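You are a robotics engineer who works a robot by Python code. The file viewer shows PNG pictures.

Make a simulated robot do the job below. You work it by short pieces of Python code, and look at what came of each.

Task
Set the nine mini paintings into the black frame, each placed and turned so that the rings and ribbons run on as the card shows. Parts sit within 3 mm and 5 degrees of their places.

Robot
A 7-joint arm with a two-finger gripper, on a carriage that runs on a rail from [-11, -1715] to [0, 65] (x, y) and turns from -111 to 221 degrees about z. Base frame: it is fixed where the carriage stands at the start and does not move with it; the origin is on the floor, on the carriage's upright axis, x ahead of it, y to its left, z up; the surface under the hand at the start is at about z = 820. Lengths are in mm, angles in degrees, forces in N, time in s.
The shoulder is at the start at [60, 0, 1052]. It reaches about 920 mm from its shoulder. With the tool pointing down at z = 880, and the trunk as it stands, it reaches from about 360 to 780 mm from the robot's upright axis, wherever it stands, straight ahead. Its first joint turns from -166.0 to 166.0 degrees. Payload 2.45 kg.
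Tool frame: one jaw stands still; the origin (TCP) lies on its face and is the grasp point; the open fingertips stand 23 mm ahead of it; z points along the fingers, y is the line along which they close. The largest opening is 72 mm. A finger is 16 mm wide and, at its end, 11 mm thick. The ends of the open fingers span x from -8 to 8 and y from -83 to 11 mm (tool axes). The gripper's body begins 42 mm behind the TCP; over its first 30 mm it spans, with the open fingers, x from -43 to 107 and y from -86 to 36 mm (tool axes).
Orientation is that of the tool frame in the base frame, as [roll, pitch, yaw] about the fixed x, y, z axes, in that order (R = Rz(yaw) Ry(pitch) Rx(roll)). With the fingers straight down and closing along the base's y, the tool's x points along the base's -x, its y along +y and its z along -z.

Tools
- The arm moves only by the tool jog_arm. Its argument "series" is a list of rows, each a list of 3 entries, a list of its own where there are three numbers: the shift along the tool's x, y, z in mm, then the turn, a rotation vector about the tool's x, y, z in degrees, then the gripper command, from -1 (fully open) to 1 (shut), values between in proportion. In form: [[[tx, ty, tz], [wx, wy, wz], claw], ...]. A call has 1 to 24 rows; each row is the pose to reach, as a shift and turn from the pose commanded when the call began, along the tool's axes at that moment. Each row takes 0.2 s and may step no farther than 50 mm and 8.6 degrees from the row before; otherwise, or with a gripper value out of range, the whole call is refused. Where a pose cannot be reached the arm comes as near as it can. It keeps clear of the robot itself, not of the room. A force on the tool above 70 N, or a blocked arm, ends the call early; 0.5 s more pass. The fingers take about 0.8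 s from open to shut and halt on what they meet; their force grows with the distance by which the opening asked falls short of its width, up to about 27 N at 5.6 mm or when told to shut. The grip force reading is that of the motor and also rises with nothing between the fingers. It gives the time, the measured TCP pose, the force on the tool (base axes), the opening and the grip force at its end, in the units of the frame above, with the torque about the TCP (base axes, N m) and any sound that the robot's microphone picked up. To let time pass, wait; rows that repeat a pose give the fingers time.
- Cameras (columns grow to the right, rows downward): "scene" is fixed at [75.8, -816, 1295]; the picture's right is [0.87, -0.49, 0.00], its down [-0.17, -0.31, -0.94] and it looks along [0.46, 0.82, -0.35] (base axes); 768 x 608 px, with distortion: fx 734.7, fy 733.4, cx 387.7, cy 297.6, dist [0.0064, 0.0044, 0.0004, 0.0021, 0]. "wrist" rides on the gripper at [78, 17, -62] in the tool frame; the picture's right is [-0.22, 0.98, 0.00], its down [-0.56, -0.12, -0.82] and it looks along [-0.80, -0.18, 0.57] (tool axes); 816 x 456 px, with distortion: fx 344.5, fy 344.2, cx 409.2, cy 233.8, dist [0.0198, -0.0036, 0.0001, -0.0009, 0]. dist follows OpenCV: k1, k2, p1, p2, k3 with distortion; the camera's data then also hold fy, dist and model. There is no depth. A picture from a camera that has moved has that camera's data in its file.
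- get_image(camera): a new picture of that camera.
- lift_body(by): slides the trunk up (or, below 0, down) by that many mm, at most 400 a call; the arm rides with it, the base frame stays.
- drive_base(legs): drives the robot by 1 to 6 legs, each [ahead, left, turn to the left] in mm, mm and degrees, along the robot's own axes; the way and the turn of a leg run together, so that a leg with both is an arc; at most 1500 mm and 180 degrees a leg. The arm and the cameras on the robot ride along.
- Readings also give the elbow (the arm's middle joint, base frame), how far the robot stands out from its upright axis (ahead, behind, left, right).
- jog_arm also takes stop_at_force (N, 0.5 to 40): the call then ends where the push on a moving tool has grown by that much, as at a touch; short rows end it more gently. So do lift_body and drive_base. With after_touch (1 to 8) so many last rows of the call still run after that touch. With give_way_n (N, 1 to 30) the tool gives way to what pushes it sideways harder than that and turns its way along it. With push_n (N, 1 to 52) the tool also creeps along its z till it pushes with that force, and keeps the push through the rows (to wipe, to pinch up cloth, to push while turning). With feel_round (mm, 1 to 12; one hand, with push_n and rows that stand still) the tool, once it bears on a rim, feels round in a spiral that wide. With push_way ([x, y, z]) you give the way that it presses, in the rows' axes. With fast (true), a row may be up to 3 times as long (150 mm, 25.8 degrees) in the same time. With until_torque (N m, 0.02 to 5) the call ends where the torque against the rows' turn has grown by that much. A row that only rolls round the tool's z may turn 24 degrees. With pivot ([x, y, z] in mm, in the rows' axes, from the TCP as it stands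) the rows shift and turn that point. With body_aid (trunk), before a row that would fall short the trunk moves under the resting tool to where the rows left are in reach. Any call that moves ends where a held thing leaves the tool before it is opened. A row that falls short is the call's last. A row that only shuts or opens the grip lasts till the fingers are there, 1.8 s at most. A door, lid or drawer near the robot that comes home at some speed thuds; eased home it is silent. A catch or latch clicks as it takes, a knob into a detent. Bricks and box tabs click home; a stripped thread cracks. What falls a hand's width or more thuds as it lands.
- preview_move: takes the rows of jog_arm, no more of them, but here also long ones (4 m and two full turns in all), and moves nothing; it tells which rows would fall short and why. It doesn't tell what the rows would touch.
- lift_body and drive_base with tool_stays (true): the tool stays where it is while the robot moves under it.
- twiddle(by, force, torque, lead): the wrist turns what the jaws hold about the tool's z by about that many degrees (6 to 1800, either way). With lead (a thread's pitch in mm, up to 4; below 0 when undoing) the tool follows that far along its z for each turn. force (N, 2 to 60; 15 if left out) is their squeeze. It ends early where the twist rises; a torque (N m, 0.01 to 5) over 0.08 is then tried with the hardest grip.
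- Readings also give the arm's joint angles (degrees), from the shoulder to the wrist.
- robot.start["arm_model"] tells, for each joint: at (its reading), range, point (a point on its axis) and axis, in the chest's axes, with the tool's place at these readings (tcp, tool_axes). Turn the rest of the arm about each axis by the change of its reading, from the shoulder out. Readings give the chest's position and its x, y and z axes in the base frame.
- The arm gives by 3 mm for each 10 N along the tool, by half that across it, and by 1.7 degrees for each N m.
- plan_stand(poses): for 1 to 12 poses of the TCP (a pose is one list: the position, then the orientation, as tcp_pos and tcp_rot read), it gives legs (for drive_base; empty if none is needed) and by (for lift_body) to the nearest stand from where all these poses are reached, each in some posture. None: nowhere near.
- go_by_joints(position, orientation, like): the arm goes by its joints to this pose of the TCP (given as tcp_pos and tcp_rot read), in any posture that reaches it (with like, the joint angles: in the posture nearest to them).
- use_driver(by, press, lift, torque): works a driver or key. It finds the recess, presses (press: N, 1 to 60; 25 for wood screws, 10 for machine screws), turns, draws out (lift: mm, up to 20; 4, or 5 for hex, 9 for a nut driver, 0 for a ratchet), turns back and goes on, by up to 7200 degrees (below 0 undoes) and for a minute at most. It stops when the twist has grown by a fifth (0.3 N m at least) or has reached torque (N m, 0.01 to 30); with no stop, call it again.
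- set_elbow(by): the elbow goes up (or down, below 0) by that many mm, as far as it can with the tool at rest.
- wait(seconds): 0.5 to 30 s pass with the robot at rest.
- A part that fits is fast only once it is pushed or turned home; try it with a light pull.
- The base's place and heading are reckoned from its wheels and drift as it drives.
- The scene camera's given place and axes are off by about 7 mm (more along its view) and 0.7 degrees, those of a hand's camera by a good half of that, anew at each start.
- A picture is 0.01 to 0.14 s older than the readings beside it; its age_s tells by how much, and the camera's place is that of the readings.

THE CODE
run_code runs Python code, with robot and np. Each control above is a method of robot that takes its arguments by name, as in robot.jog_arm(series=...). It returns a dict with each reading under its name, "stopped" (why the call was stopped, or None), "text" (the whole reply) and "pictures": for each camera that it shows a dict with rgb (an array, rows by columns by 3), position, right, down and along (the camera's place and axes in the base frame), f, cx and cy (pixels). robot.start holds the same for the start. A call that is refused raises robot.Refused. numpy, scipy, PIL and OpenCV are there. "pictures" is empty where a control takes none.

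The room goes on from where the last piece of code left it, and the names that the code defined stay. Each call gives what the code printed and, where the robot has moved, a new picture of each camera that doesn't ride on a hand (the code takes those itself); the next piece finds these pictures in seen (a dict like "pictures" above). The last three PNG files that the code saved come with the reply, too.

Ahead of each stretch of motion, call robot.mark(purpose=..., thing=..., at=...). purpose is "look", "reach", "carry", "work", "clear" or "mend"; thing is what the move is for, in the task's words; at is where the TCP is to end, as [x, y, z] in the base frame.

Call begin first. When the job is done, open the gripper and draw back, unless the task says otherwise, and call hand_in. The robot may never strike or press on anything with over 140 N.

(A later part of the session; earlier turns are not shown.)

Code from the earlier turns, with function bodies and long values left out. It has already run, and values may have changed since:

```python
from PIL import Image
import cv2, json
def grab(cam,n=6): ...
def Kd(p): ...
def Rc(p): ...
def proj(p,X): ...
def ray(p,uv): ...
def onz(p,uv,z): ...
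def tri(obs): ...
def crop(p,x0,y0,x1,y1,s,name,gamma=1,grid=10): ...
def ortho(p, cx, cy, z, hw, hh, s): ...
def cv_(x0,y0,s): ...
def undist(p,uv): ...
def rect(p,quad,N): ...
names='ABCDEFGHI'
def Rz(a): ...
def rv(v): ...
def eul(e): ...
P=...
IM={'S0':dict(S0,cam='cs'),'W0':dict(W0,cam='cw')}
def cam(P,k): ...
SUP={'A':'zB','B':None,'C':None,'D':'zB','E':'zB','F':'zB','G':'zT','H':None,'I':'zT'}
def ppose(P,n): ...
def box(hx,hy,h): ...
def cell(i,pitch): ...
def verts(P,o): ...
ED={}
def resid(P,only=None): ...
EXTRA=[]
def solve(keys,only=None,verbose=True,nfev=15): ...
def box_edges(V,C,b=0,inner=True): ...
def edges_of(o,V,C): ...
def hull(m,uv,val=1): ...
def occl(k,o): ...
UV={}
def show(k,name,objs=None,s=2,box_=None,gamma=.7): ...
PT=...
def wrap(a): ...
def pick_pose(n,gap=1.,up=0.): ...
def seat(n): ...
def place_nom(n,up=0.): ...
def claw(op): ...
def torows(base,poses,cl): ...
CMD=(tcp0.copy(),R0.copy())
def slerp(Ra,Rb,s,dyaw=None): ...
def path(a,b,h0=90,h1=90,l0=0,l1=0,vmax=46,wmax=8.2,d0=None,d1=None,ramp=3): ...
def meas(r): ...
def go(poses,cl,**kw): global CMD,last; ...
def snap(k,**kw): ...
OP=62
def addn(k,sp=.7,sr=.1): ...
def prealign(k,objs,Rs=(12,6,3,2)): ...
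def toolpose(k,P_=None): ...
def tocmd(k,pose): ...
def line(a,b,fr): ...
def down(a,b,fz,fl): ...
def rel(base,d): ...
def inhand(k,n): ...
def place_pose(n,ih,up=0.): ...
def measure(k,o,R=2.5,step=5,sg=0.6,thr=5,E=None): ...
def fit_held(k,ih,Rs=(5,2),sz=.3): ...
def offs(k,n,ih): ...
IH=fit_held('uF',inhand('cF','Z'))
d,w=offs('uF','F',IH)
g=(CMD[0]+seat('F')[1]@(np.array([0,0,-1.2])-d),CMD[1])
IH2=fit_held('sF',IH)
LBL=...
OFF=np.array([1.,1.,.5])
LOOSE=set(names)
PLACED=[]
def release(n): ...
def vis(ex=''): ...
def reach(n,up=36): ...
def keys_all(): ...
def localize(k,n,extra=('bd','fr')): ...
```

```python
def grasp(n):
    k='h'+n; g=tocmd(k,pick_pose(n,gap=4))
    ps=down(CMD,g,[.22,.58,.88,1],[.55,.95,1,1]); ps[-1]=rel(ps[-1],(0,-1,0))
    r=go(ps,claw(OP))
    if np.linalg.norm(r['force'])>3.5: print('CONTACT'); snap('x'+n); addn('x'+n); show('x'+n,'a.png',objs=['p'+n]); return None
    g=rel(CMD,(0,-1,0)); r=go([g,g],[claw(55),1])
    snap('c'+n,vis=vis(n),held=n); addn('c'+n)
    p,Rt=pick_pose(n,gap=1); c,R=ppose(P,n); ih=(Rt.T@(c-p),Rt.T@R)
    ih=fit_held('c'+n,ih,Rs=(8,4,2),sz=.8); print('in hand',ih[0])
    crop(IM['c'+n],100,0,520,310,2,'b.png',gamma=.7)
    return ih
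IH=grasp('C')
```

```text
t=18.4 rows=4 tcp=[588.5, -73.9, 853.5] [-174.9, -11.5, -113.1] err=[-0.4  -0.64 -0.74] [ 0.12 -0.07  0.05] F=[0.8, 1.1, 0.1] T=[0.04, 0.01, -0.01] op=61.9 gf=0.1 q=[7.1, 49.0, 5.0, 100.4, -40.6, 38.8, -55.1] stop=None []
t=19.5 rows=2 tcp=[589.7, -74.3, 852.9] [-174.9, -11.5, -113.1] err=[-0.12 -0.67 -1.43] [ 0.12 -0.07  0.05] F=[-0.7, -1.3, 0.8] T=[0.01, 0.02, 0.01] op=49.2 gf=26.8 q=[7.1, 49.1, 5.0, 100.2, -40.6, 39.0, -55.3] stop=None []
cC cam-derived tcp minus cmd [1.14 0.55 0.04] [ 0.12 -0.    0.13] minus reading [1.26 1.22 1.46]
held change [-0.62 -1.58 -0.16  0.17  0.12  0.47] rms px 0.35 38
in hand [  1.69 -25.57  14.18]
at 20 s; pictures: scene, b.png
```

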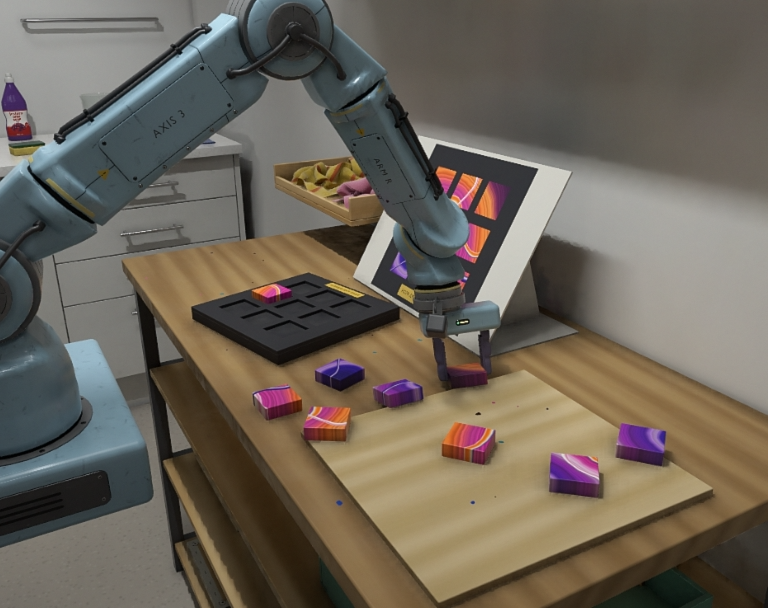

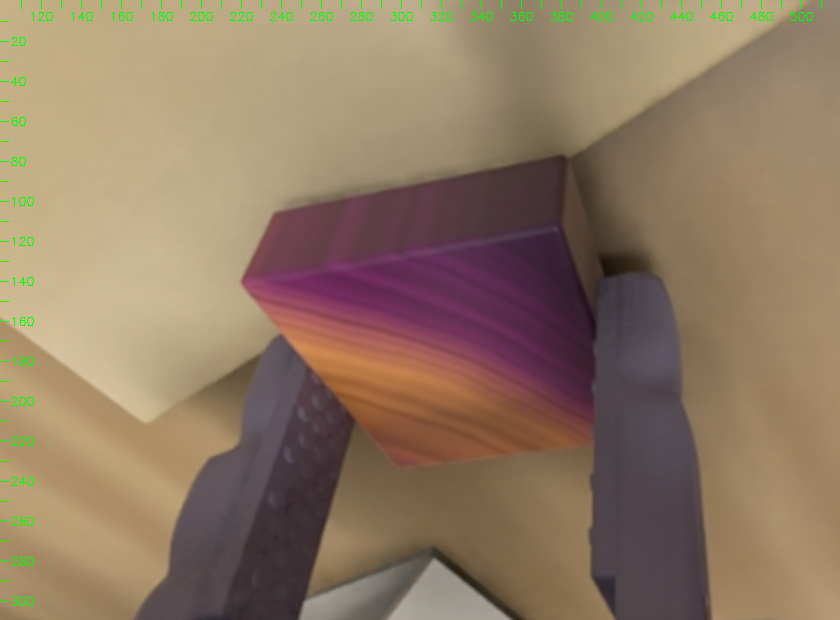

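```python
OFFP=np.array([2.3,1.5,0.])
def carry(n,ih,up=15):
    p,R=place_pose(n,ih,up=up)
    robot.mark(purpose='carry',thing=LBL[n],at=place_pose(n,ih)[0].round().tolist())
    r=go(path(CMD,(p-OFFP,R),h0=75,h1=55,l0=8,l1=8,d0=(0,0,1),d1=(0,0,1)),1)
    return check(n,'v',ih)
def check(n,pre,ih,glob=True):
    k=pre+n; snap(k,vis=vis(n),held=n); addn(k)
    prealign(k,['fr'],Rs=(14,7,3,2))
    if glob: solve(keys_all(),nfev=10,verbose=False)
    ih2=fit_held(k,ih); d,w=offs(k,n,ih2); print('true-cmd',toolpose(k)[0]-CMD[0],'n edge pts',len(UV[(k,'fr')]),'rms',np.sqrt(np.mean(resid(P,lambda kk,o:kk==k)**2))*.6)
    show(k,'a.png',objs=['fr']+['p'+m.lower() for m in PLACED],gamma=.55); return ih2,d,w
IH1,d,w=carry('C',IH)
```

```text
t=22.7 rows=14 tcp=[416.8, 322.1, 884.2] [-179.9, -0.2, -166.4] err=[ 0.67  0.21 -1.67] [ 0.26  0.32 -0.13] F=[0.6, 0.6, 0.1] T=[-0.01, -0.02, -0.03] op=49.2 gf=27.3 q=[-40.3, 40.9, 2.5, 110.9, -12.1, 33.0, 23.4] stop=None []
vC cam-derived tcp minus cmd [ 2.45  1.75 -0.81] [ 0.3   0.17 -0.04] minus reading [1.78 1.54 0.86]
prealign [ 0.13  0.51  1.09  0.02  0.08 -0.03]
held change [-0.23  0.16  0.12  0.25  0.02  0.17] rms px 0.2 36
held vs seat [ 0.95 -0.06 15.1 ] [ 0.29 -0.42  0.07]
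true-cmd [ 2.42  2.11 -0.03] n edge pts 163 rms 0.16067698069883413
at 23 s; pictures: scene, a.png
```

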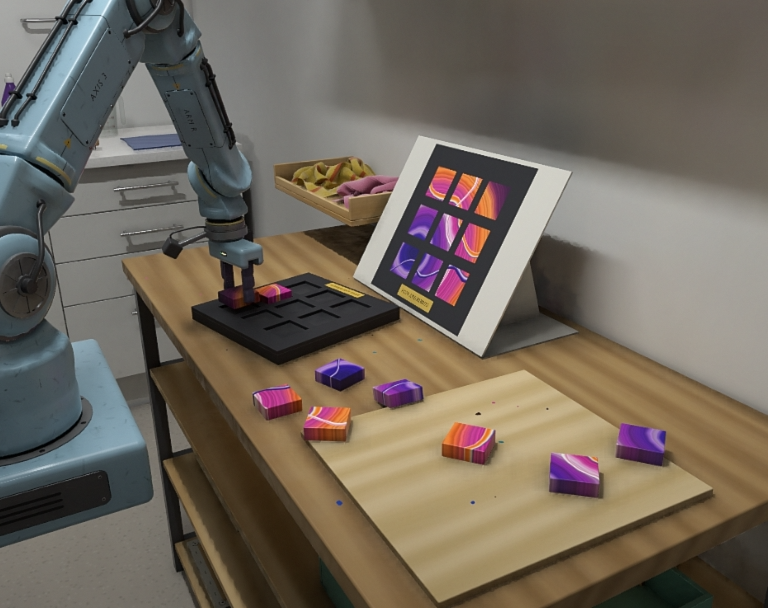

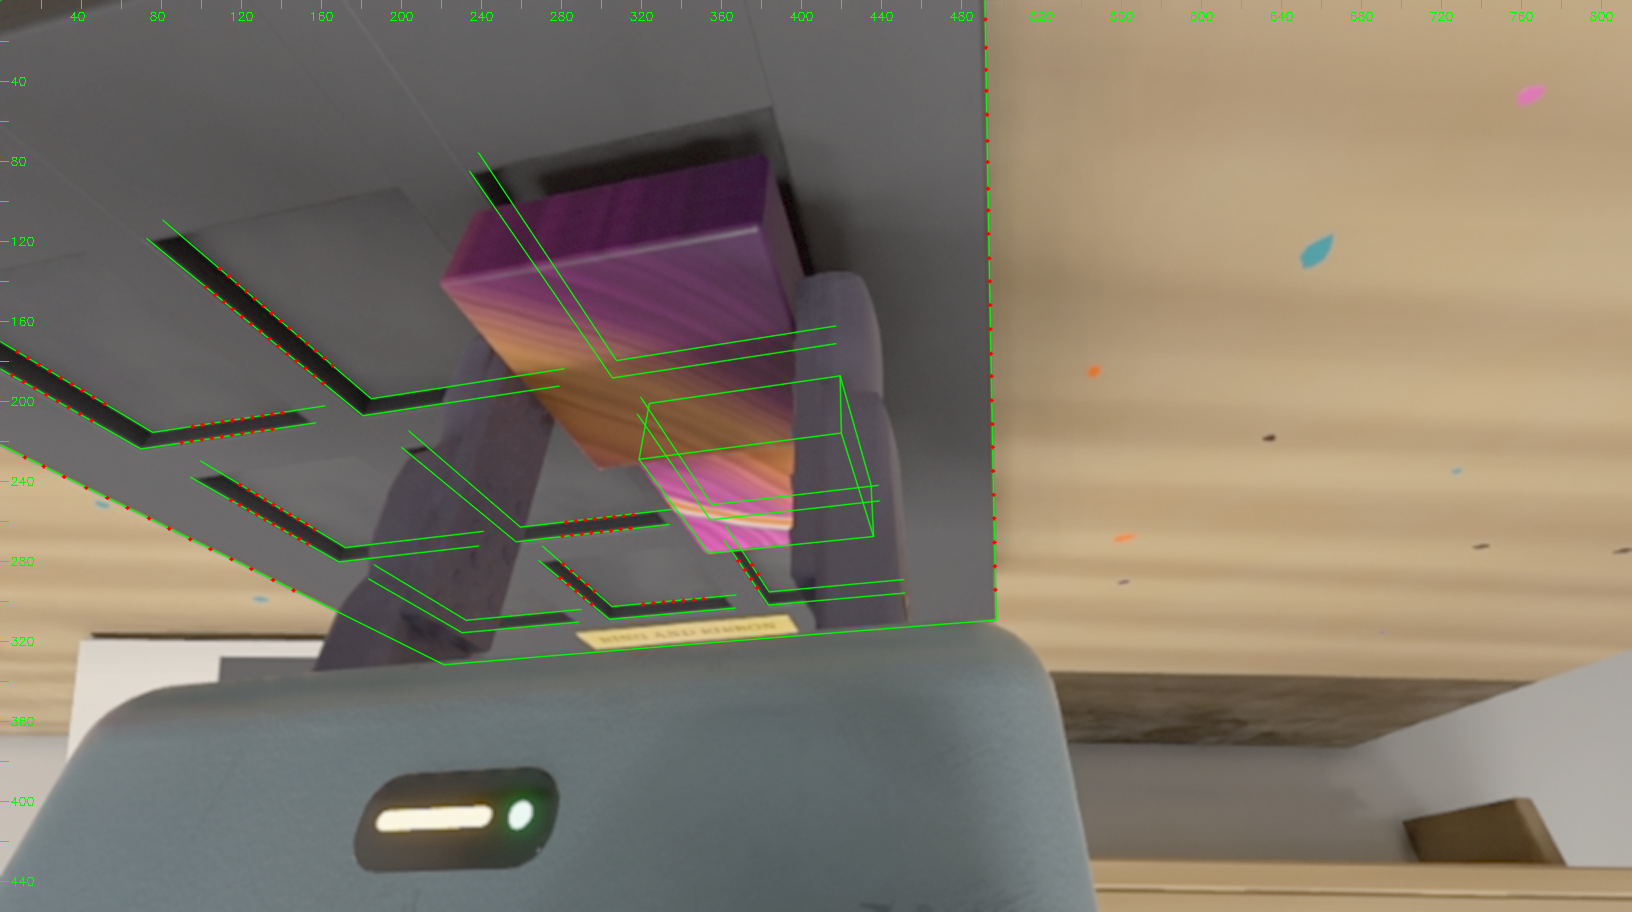

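```python
def insert(n,ih,d,w,over=.6):
    R=seat(n)[1]; Rn=Rz(-w[2])@CMD[1] if abs(w[2])>.25 else CMD[1]
    g=(CMD[0]+R@(np.array([0,0,-over])-d)+CMD[1]@ih[0]-Rn@ih[0],Rn)
    N=max(3,int(np.ceil((d[2]+over)/4.2))); fz=np.r_[np.linspace(0,.92,N+1)[1:],1]
    r=go(down(CMD,g,fz,[.8]+[1]*N),1,stop_at_force=8)
    out=check(n,'s',ih,glob=False); ED.pop(('s'+n,'fr')); return out
IH2,d,w=insert('C',IH1,d,w)
```

```text
t=23.9 rows=5 tcp=[417.5, 321.5, 870.1] [-179.9, -0.2, -166.3] err=[ 1.2   0.55 -0.07] [ 0.26  0.32 -0.03] F=[0.1, 1.2, 1.6] T=[-0.03, 0.01, 0.01] op=49.2 gf=26.6 q=[-40.3, 42.5, 2.4, 111.1, -11.8, 30.9, 24.0] stop=None []
sC cam-derived tcp minus cmd [2.8  1.64 1.72] [0.19 0.15 0.09] minus reading [1.6  1.09 1.79]
prealign [-0.27 -0.05 -0.13  0.15  0.05 -0.05]
held change [ 1.49  0.19 -0.76 -0.15 -0.93  1.08] rms px 1.12 38
held vs seat [-0.61 -1.48  0.8 ] [ 1.54  0.23 -0.62]
true-cmd [2.48 1.67 1.52] n edge pts 133 rms 0.16704662752820326
at 24 s; pictures: scene, a.png
```

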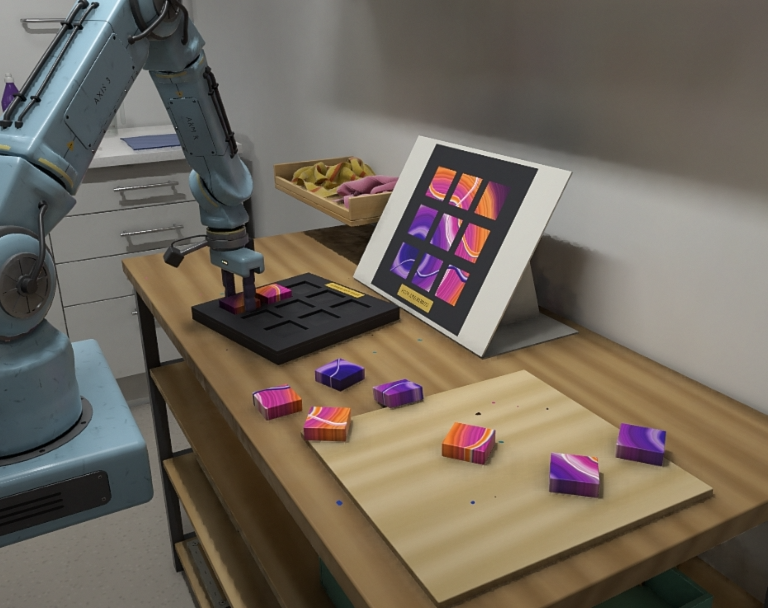

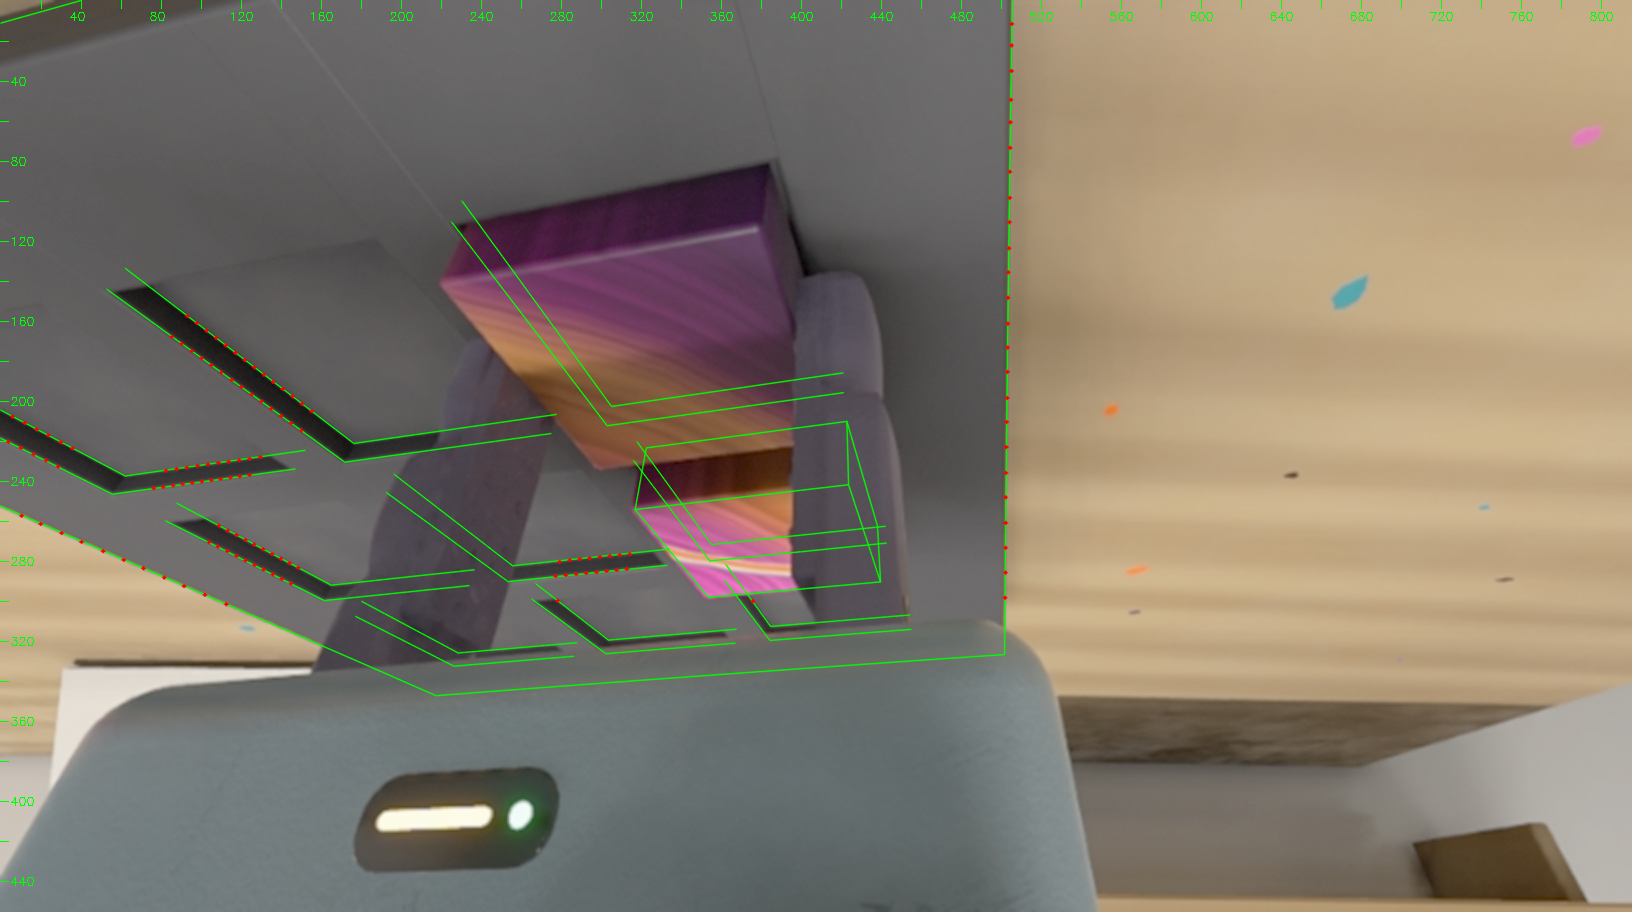

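```python
release('C'); reach('I')
localize('hI','I',extra=('bd',))
show('hI','a.png',gamma=.6)
```

```text
t=25.3 rows=4 tcp=[416.6, 323.3, 892.5] [-179.8, -0.1, -166.3] err=[ 0.96 -0.25 -1.65] [ 0.18  0.2  -0.03] F=[0.2, 0.2, 0.0] T=[0.01, -0.01, 0.0] op=61.7 gf=0.0 q=[-40.5, 40.0, 2.4, 110.7, -12.4, 34.2, 23.1] stop=None []
t=28.9 rows=16 tcp=[392.8, -16.1, 887.7] [-179.9, 0.1, 90.6] err=[ 0.15  0.48 -0.92] [-0.1   0.1  -0.26] F=[-0.2, 0.0, 0.1] T=[0.0, 0.0, -0.01] op=61.7 gf=0.1 q=[-7.5, 31.1, -12.2, 139.3, 27.5, 13.8, 52.5] stop=None []
hI cam-derived tcp minus cmd [0.78 1.16 0.05] [-0.09  0.2  -0.09] minus reading [0.63 0.69 0.97]
prealign [ 0.17 -2.54  1.67  0.05 -0.12  0.24]
cw [ 2.35  1.5  -5.53 -0.33  0.3  -0.21] [0.37 0.59 0.62 0.04 0.06 0.05]
sz [49.1  17.37] [0.08 0.05]
zT [821.2] [0.81]
zB [829.7] [0.8]
fr [502.55 250.56 103.66 844.5 ] [0.46 0.43 0.07 0.8 ]
frd [249.21 123.21 125.14  65.73  52.4    5.46] [0.34 0.42 0.23 0.09 0.09 0.03]
pI [366.   -14.79  -0.  ] [0.39 0.37 0.16]
n_hI [ 0.49 -1.02  1.4   0.07 -0.23  0.05] [0.52 0.5  0.27 0.05 0.05 0.05]
true-cmd [1.59 0.21 1.29]
in tool [  2.   -28.24  51.33]
at 29 s; pictures: scene, a.png
```

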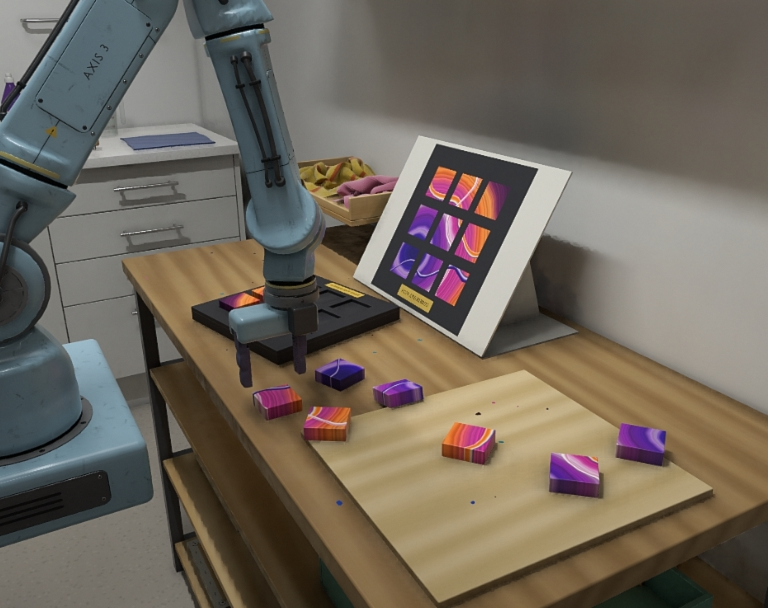

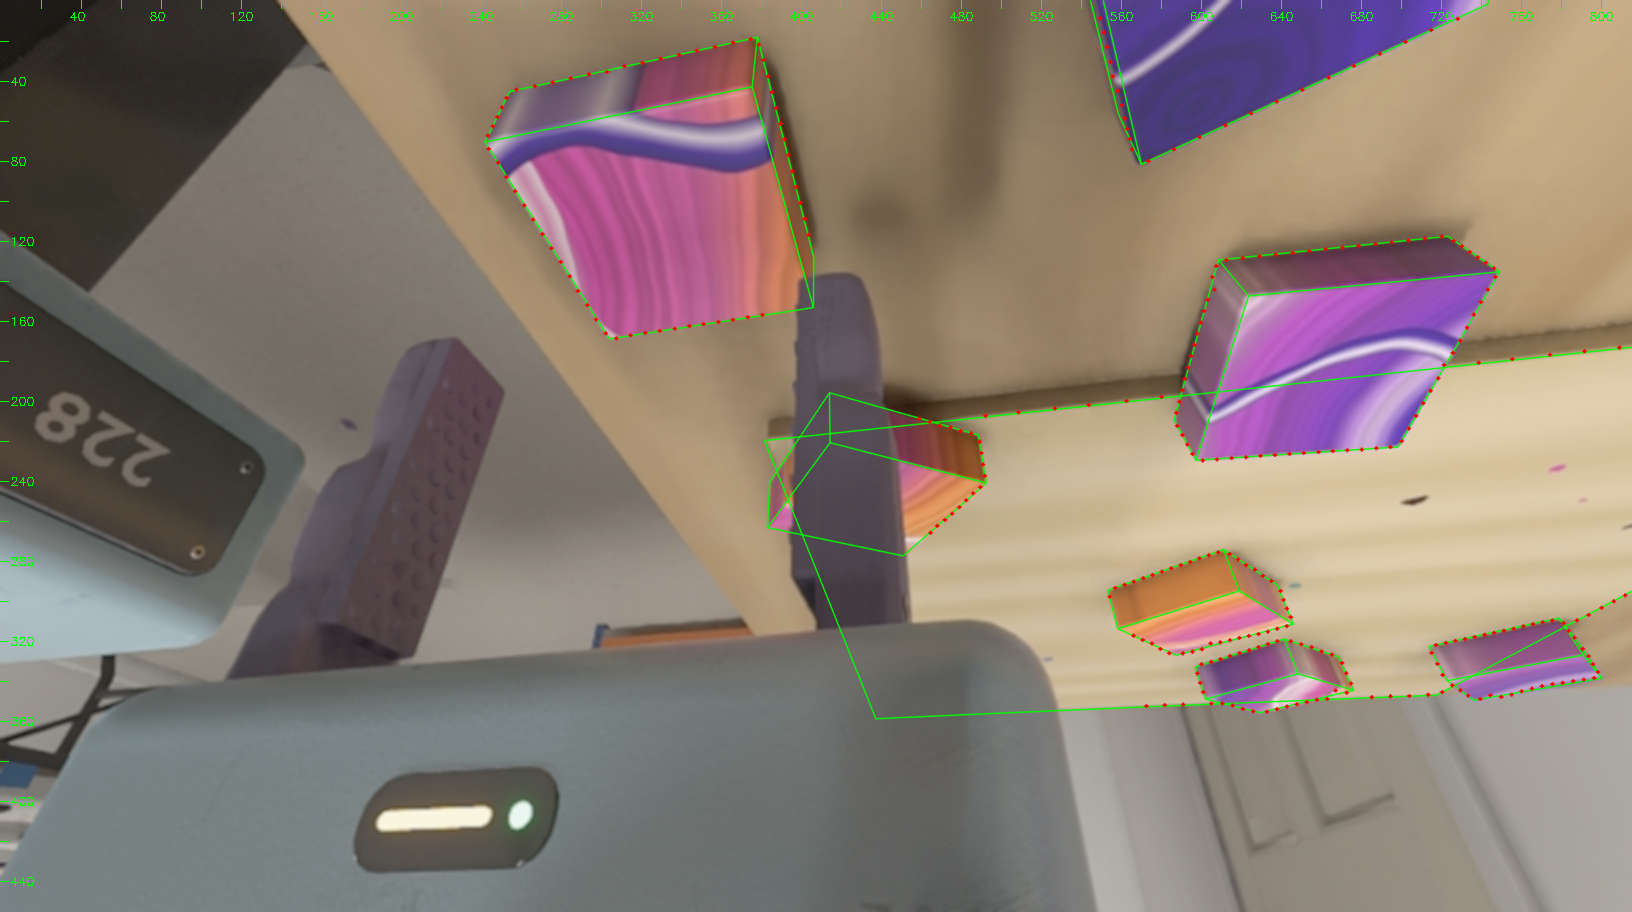

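```python
IH=grasp('I')
if IH is not None and 46<last['opening']<51: IH1,d,w=carry('I',IH)
```

```text
t=30.0 rows=4 tcp=[391.2, -15.0, 850.6] [-179.8, 0.1, 90.2] err=[-0.76 -0.   -0.68] [-0.11  0.17  0.16] F=[-0.7, 0.2, -0.2] T=[-0.03, -0.02, 0.03] op=61.7 gf=0.1 q=[-1.1, 37.0, -4.1, 139.7, 32.9, 4.8, 52.3] stop=None []
t=31.2 rows=2 tcp=[390.3, -13.9, 849.7] [-179.9, 0.1, 90.2] err=[-0.66  1.1  -1.58] [-0.11  0.07  0.16] F=[0.0, -1.0, 0.3] T=[-0.03, -0.01, 0.0] op=49.1 gf=27.1 q=[-1.0, 37.0, -4.0, 139.9, 33.0, 4.6, 52.4] stop=None []
cI cam-derived tcp minus cmd [-0.08  2.13  0.88] [-0.17  0.12  0.28] minus reading [0.57 1.03 2.46]
held change [ 0.9   0.38 -0.39  0.3   0.53 -0.38] rms px 0.26 42
in hand [  0.37 -24.65  13.7 ]
t=35.1 rows=17 tcp=[545.3, 354.0, 883.0] [-179.8, 0.8, -165.9] err=[ 2.46  1.48 -1.94] [ 0.25 -0.22  0.05] F=[0.6, -0.8, -0.3] T=[0.04, 0.0, 0.0] op=49.1 gf=26.1 q=[-35.6, 52.2, 1.1, 83.4, -15.4, 51.1, 10.3] stop=None []
vI cam-derived tcp minus cmd [2.09 1.81 0.85] [ 0.22 -0.18  0.15] minus reading [-0.37  0.33  2.79]
prealign [ 0.72  0.41 -0.65  0.14  0.04 -0.08]
held change [-0.07  0.16  0.23 -0.13 -0.07  0.14] rms px 0.2 42
held vs seat [ 0.88 -0.66 14.88] [-0.06 -0.25  0.33]
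true-cmd [2.6  2.19 0.2 ] n edge pts 141 rms 0.2348633496633456
at 35 s; pictures: scene, b.png, a.png
```

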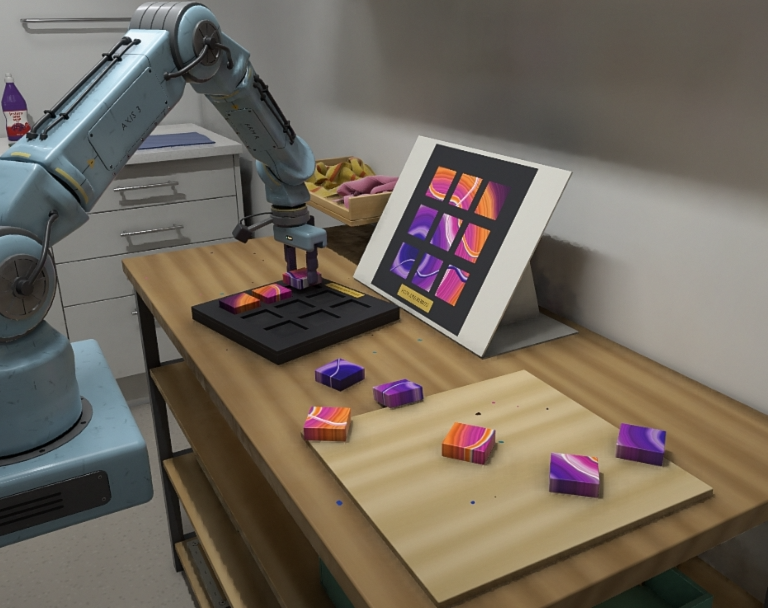

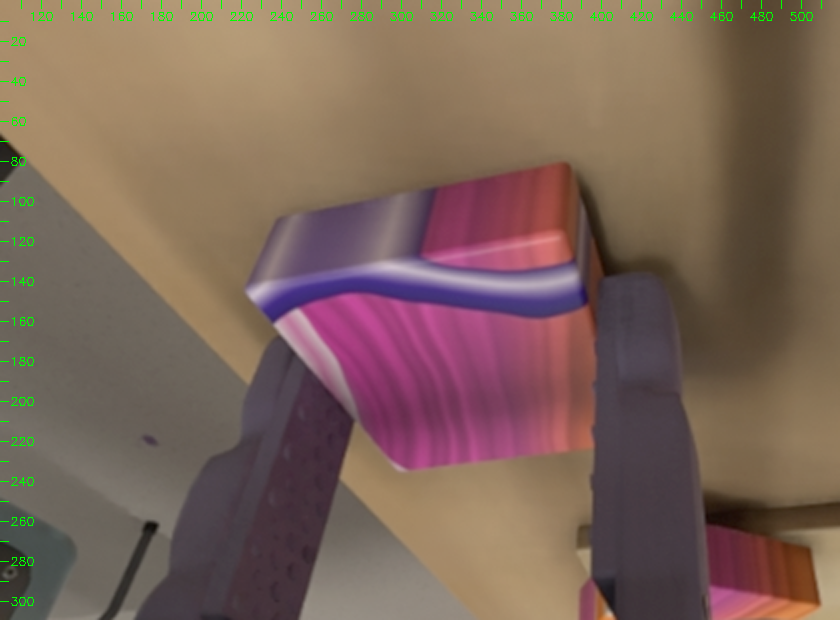

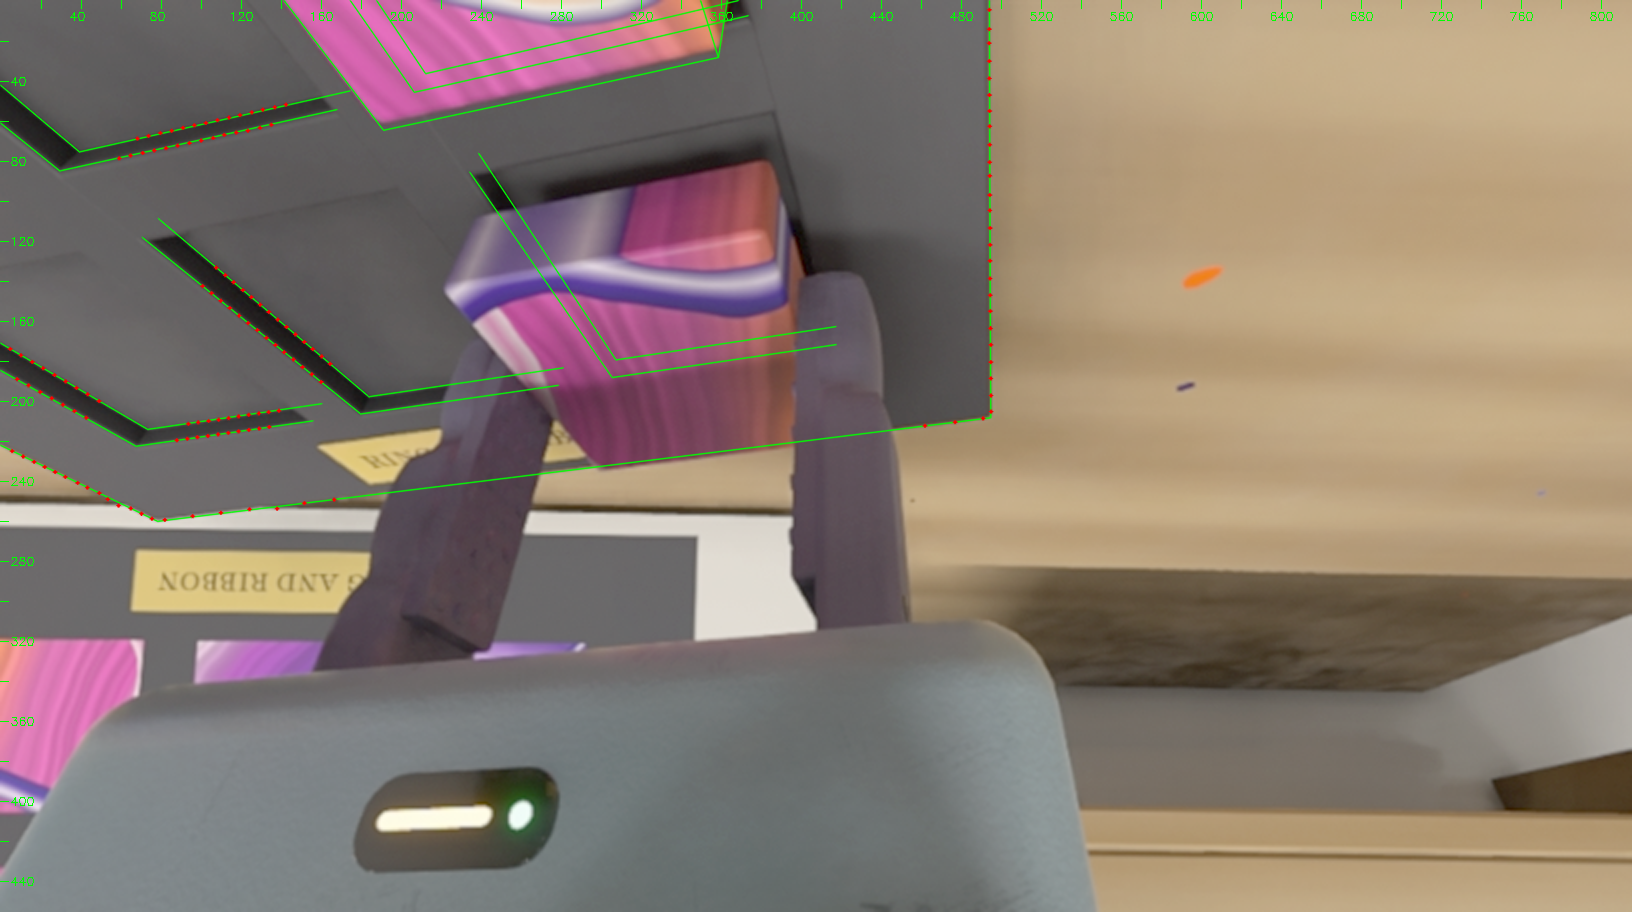

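```python
def insert(n,ih,d,w,over=.8):
    R=seat(n)[1]; Rn=Rz(-w[2])@CMD[1] if abs(w[2])>.25 else CMD[1]
    g=(CMD[0]+R@(np.array([0,0,-over])-d)+CMD[1]@ih[0]-Rn@ih[0],Rn)
    N=max(3,int(np.ceil((d[2]+over)/4.2))); fz=np.r_[np.linspace(0,.92,N+1)[1:],1]
    r=go(down(CMD,g,fz,[.8]+[1]*N),1,stop_at_force=8)
    k='s'+n; snap(k,vis=vis(n),held=n); addn(k); prealign(k,['fr'],Rs=(10,5,2)); d,w=offs(k,n,ih)
    show(k,'b.png',objs=['fr'],gamma=.55,box_=(0,0,520,310)); ED.pop((k,'fr'))
    ok=d[2]<2 and not r['stopped'] and np.abs(d[:2]).max()<2; print('SEATED' if ok else 'NOT SEATED'); return ok
OFFP=np.array([2.4,1.9,0.])
if insert('I',IH1,d,w):
    release('I'); reach('E'); localize('hE','E',extra=('bd',)); show('hE','a.png',gamma=.6)
```

```text
t=36.3 rows=5 tcp=[544.2, 352.2, 870.6] [-179.8, 0.8, -166.4] err=[1.66 0.66 1.34] [ 0.25 -0.22 -0.12] F=[0.2, 0.2, 3.5] T=[-0.05, 0.03, 0.04] op=49.1 gf=26.8 q=[-35.6, 53.3, 1.0, 83.8, -14.9, 49.3, 11.3] stop=None []
sI cam-derived tcp minus cmd [2.54 1.79 2.57] [ 0.21 -0.21 -0.01] minus reading [0.87 1.13 1.23]
prealign [-0.43  0.15 -0.37  0.05  0.09 -0.06]
held vs seat [-0.15  0.72  1.09] [-0.02 -0.19 -0.18]
SEATED
t=37.8 rows=4 tcp=[543.1, 354.9, 893.4] [-179.8, 0.8, -166.4] err=[1.41 0.83 0.16] [ 0.25 -0.22 -0.12] F=[-0.1, -1.1, 0.3] T=[-0.02, 0.0, -0.04] op=62.0 gf=0.0 q=[-36.0, 51.2, 0.9, 83.6, -15.5, 52.1, 10.6] stop=None []
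t=42.0 rows=19 tcp=[591.7, -321.5, 895.9] [180.0, -0.1, 137.8] err=[-1.57  0.02 -0.72] [0.07 0.07 0.2 ] F=[-0.2, -0.1, -0.1] T=[-0.02, -0.02, -0.02] op=62.0 gf=0.0 q=[26.6, 54.3, -8.2, 76.6, -6.7, 58.2, -10.4] stop=None []
hE cam-derived tcp minus cmd [0.13 0.6  0.46] [0.15 0.06 0.2 ] minus reading [1.69 0.58 1.18]
prealign [-1.02  0.56  0.76 -0.16 -0.04  0.05]
cw [ 2.24  1.5  -5.54 -0.33  0.34 -0.22] [0.36 0.58 0.62 0.04 0.06 0.04]
sz [49.12 17.34] [0.07 0.05]
zT [821.2] [0.8]
zB [829.67] [0.79]
fr [502.44 250.46 103.7  844.52] [0.44 0.41 0.06 0.79]
frd [249.21 123.21 125.06  65.73  52.39   5.46] [0.33 0.42 0.21 0.09 0.08 0.03]
pE [ 575.23 -341.69  -42.38] [0.47 0.51 0.12]
n_hE [-0.75  0.33  0.78 -0.07 -0.02  0.07] [0.36 0.36 0.27 0.06 0.06 0.06]
true-cmd [-0.52  0.9   1.33]
in tool [ -1.23 -27.4   50.93]
at 42 s; pictures: scene, b.png, a.png
```

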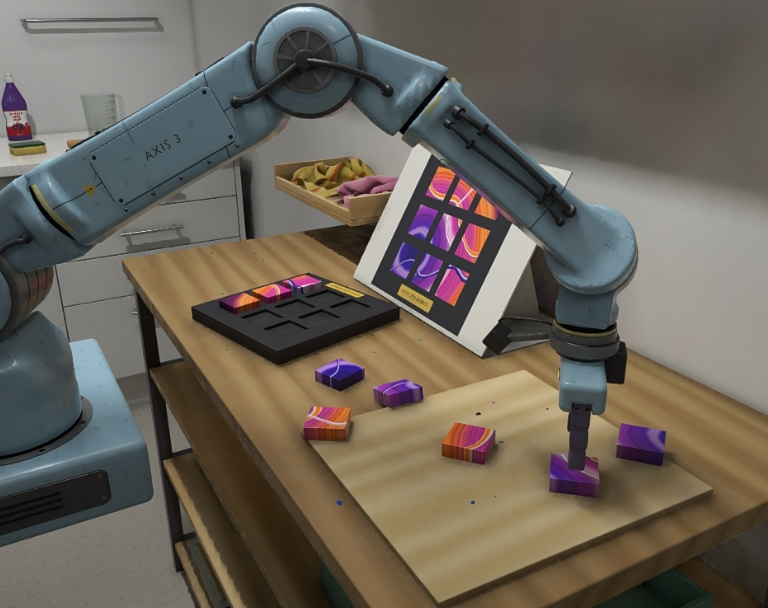

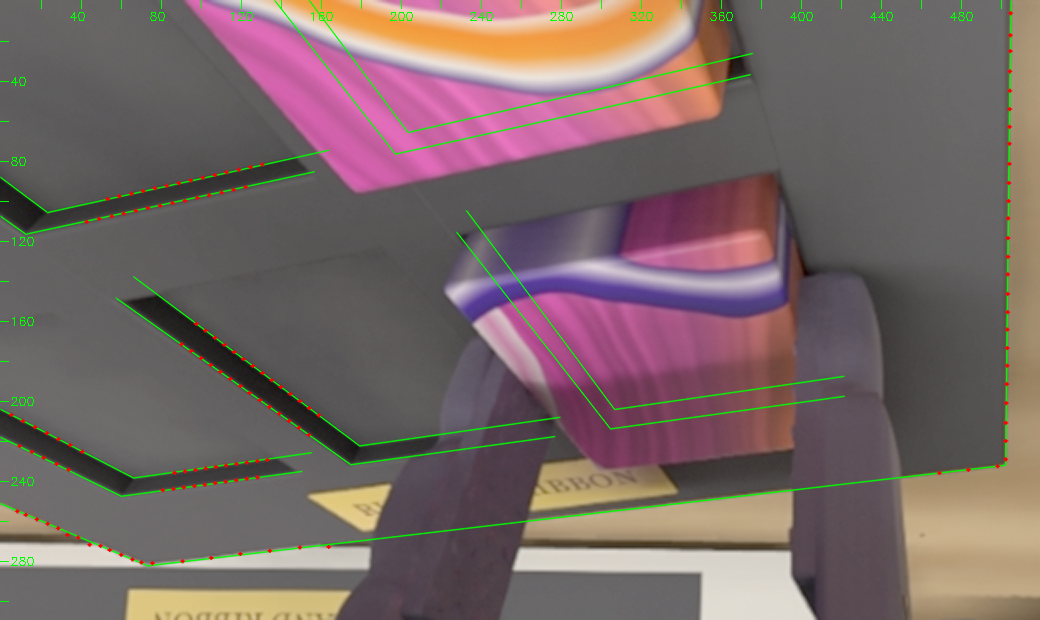

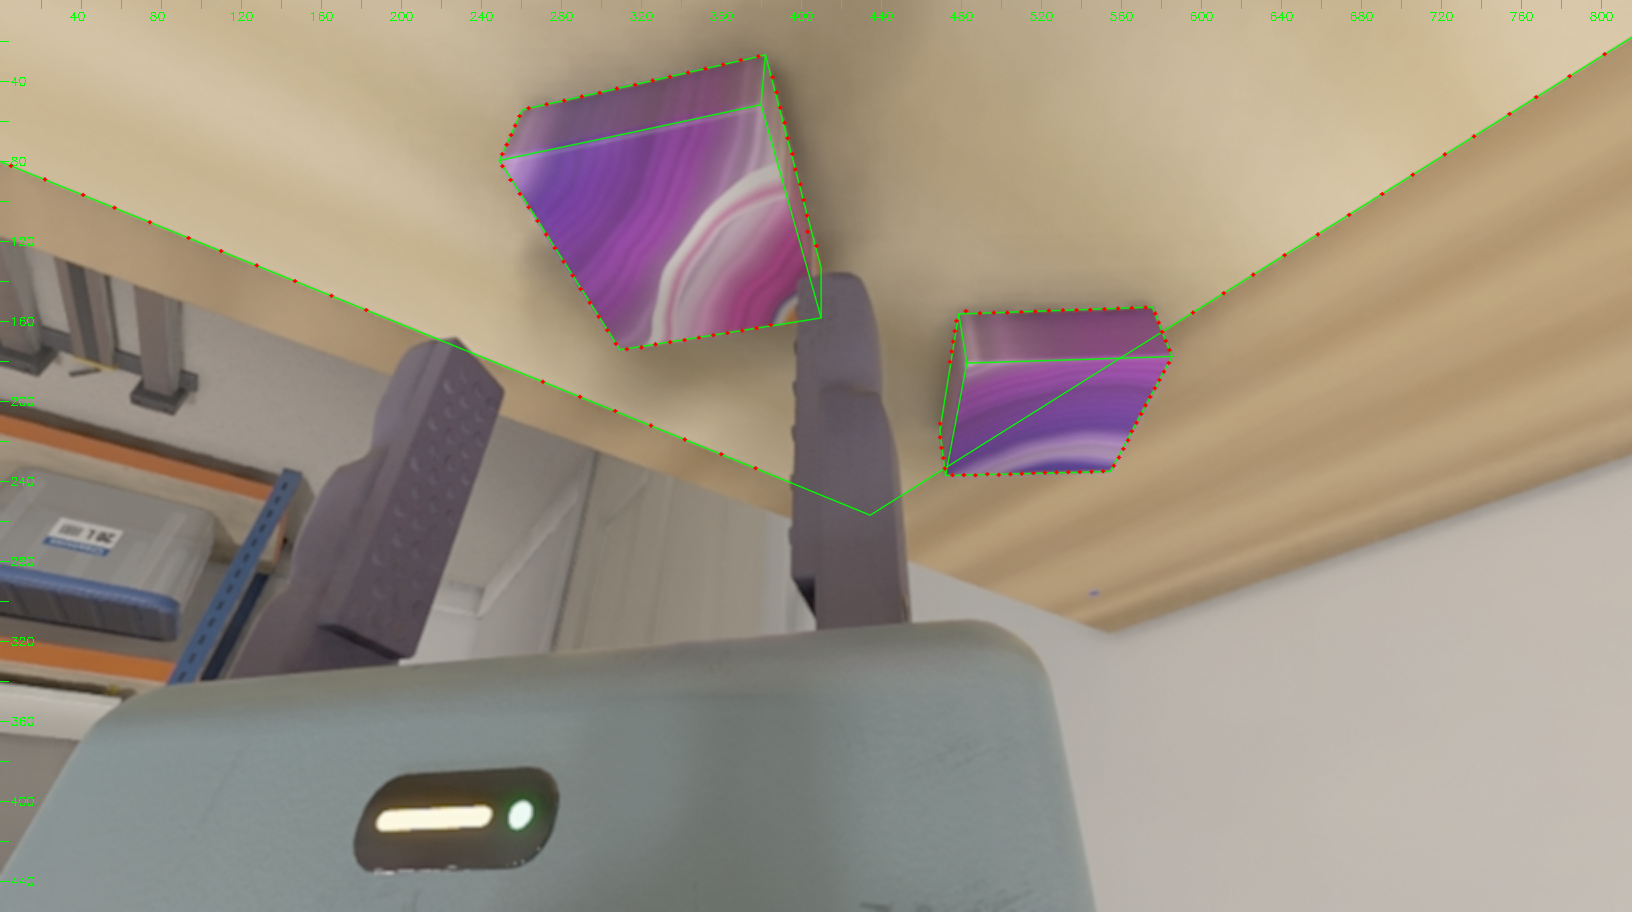

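```python
print(len(path(pick_pose('E'),place_nom('E',15),h0=75,h1=55,l0=8,l1=8)))
IH=grasp('E')
if IH is not None and 46<last['opening']<51: IH1,d,w=carry('E',IH)
```

```text
22
t=43.3 rows=4 tcp=[595.0, -323.5, 857.9] [180.0, -0.1, 137.2] err=[ 0.67 -1.27 -1.78] [ 0.15  0.12 -0.16] F=[-0.1, 0.5, -0.3] T=[-0.01, -0.01, -0.01] op=62.0 gf=0.1 q=[26.8, 58.1, -7.9, 76.0, -5.1, 54.4, -9.0] stop=None []
t=44.5 rows=2 tcp=[593.1, -323.6, 858.2] [180.0, 0.0, 137.2] err=[-0.55 -0.63 -1.48] [ 0.08  0.05 -0.16] F=[-0.4, 0.1, 0.5] T=[0.03, 0.0, 0.0] op=48.6 gf=26.3 q=[26.9, 57.9, -7.9, 76.2, -5.1, 54.2, -9.1] stop=None []
cE cam-derived tcp minus cmd [ 0.62  0.37 -0.7 ] [ 0.21  0.01 -0.11] minus reading [1.17 1.   0.78]
held change [ 0.13  1.13 -0.27  0.92  0.1   0.47] rms px 0.14 42
in hand [  0.67 -24.64  13.09]
t=49.4 rows=22 tcp=[476.6, 244.0, 883.0] [179.5, 0.3, -76.3] err=[ 0.55  0.82 -1.6 ] [-0.17  0.22 -0.27] F=[-0.1, -0.2, 0.0] T=[0.04, -0.01, -0.01] op=48.6 gf=27.2 q=[-13.5, 43.6, 23.0, 110.5, -39.0, 37.1, -56.9] stop=None []
vE cam-derived tcp minus cmd [0.27 0.34 0.23] [-0.06  0.13 -0.12] minus reading [-0.28 -0.49  1.82]
prealign [-1.06  1.71 -2.02  0.23 -0.42 -0.42]
held change [ 0.24  0.01 -0.07 -0.11 -0.01 -0.19] rms px 0.18 41
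held vs seat [ 0.15  1.7  14.36] [-0.16  0.08 -0.31]
true-cmd [ 0.74  1.33 -0.86] n edge pts 195 rms 0.2687842676972912
at 49 s; pictures: scene, b.png, a.png
```

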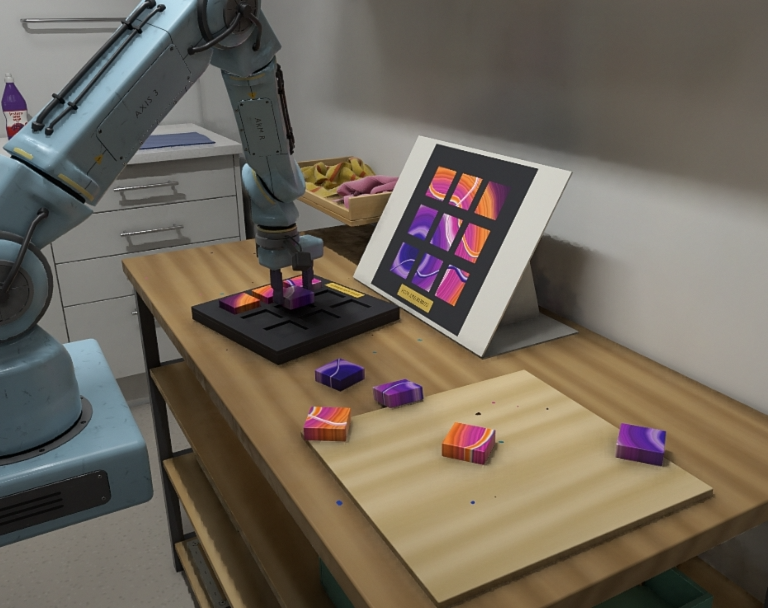

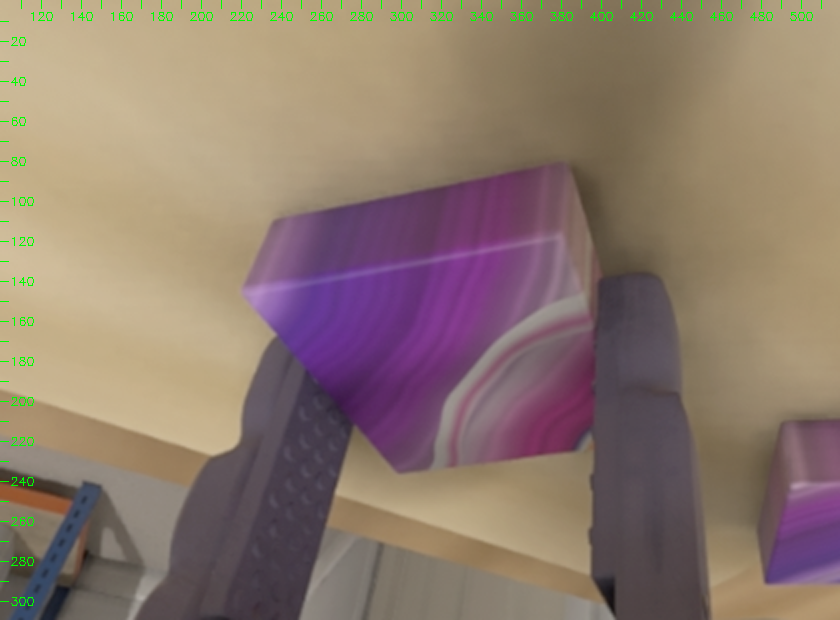

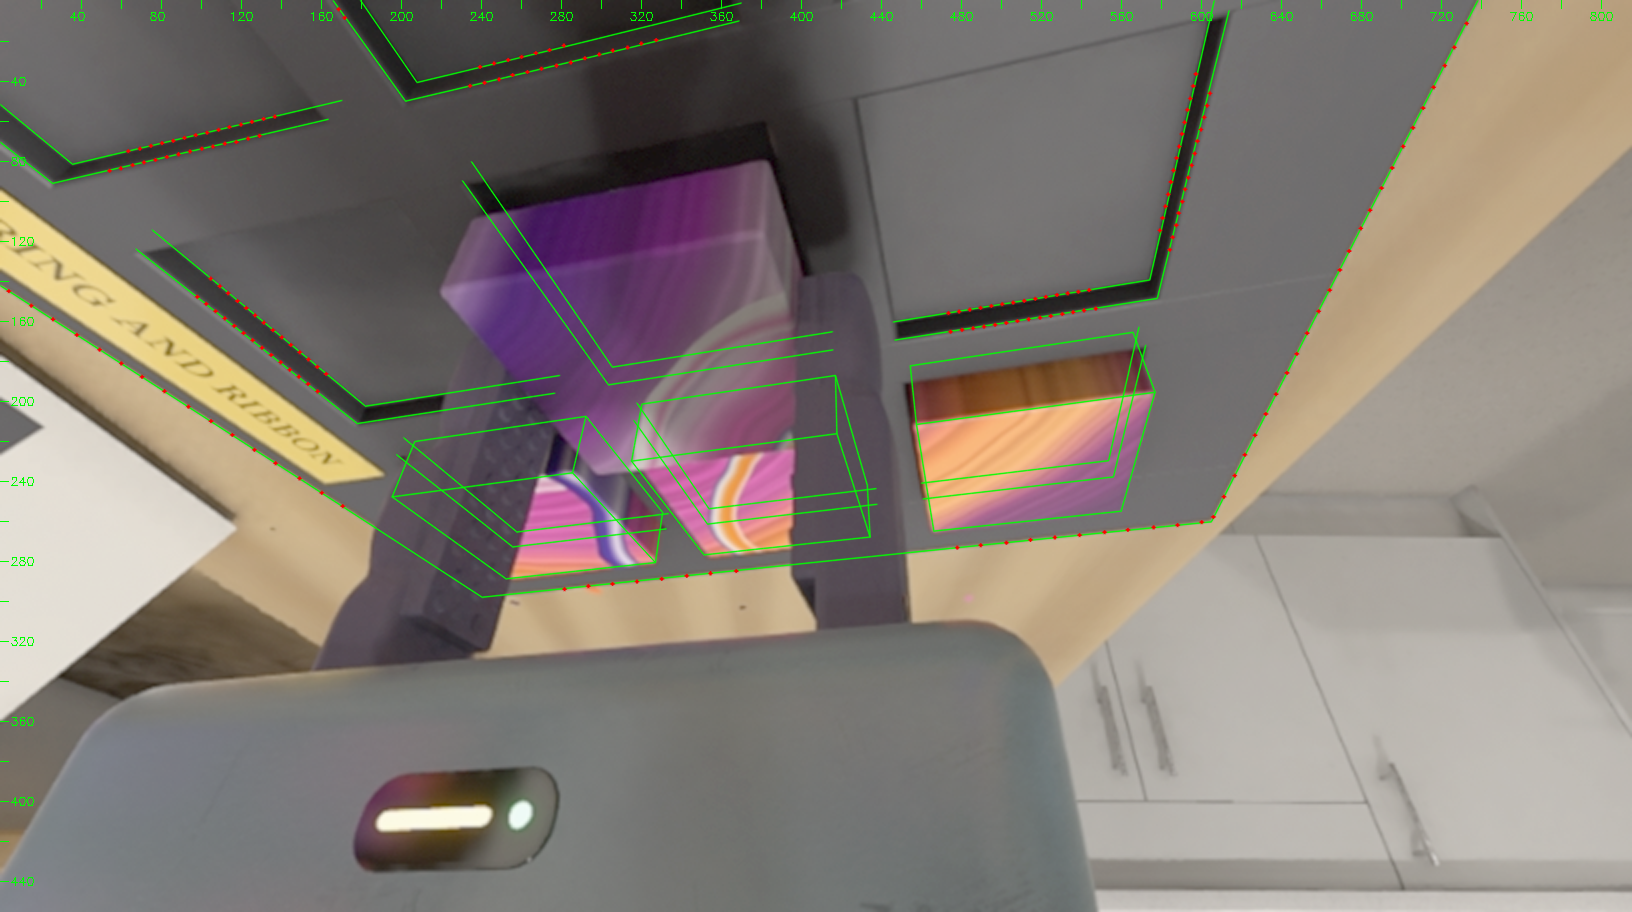

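```python
for k in ('vF','uF'): IM[k]['xe']=[]
for k in ('vF','uF','vC','vI','vE'): measure(k,'fr',R=2.5)
EXTRA[:]=[lambda Q_: np.array([(Q_['frd'][1]-Q_['frd'][0]/2)/.3,(Q_['frd'][2]-Q_['frd'][0]/2)/.15])]
sd=solve(keys_all(),nfev=15,verbose=False)
for q in ('cw','sz','fr','frd','n_vE'): print(q,P[q],sd[q])
IH1=fit_held('vE',IH); d,w=offs('vE','E',IH1)
def showp(k,name,box_,s=3,gamma=.45):
    c=cam(P,k); x0,y0,x1,y1=box_; im=crop(c,x0,y0,x1,y1,s,None,gamma=gamma,grid=0); V=verts(P,'fr')
    for j in range(9):
        for i in range(4):
            if (V[8+8*j+i]-c['position'])@c['along']>20:
                u=proj(c,V[8+8*j+i]); cv2.circle(im,tuple((((u-[x0,y0]+.5)*s-.5)*16).astype(int).tolist()),32,(0,255,0),-1,cv2.LINE_AA,4)
    Image.fromarray(im).save(name)
showp('vE','a.png',(40,0,640,290))
```

```text
cw [ 1.94  1.36 -5.24 -0.38  0.3  -0.23] [0.3  0.58 0.55 0.03 0.05 0.04]
sz [49.1  17.34] [0.07 0.05]
fr [502.79 250.04 103.68 844.68] [0.36 0.34 0.06 0.77]
frd [248.97 124.01 124.47  65.7   51.75   5.45] [0.3  0.18 0.17 0.08 0.14 0.03]
n_vE [ 0.48  0.85 -1.1   0.07 -0.04 -0.14] [0.46 0.46 0.25 0.05 0.05 0.05]
held change [ 0.28 -0.15 -0.13  0.09  0.11 -0.27] rms px 0.18 41
held vs seat [-0.1   1.55 14.1 ] [-0.2  -0.08 -0.36]
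at 49 s; pictures: a.png
```

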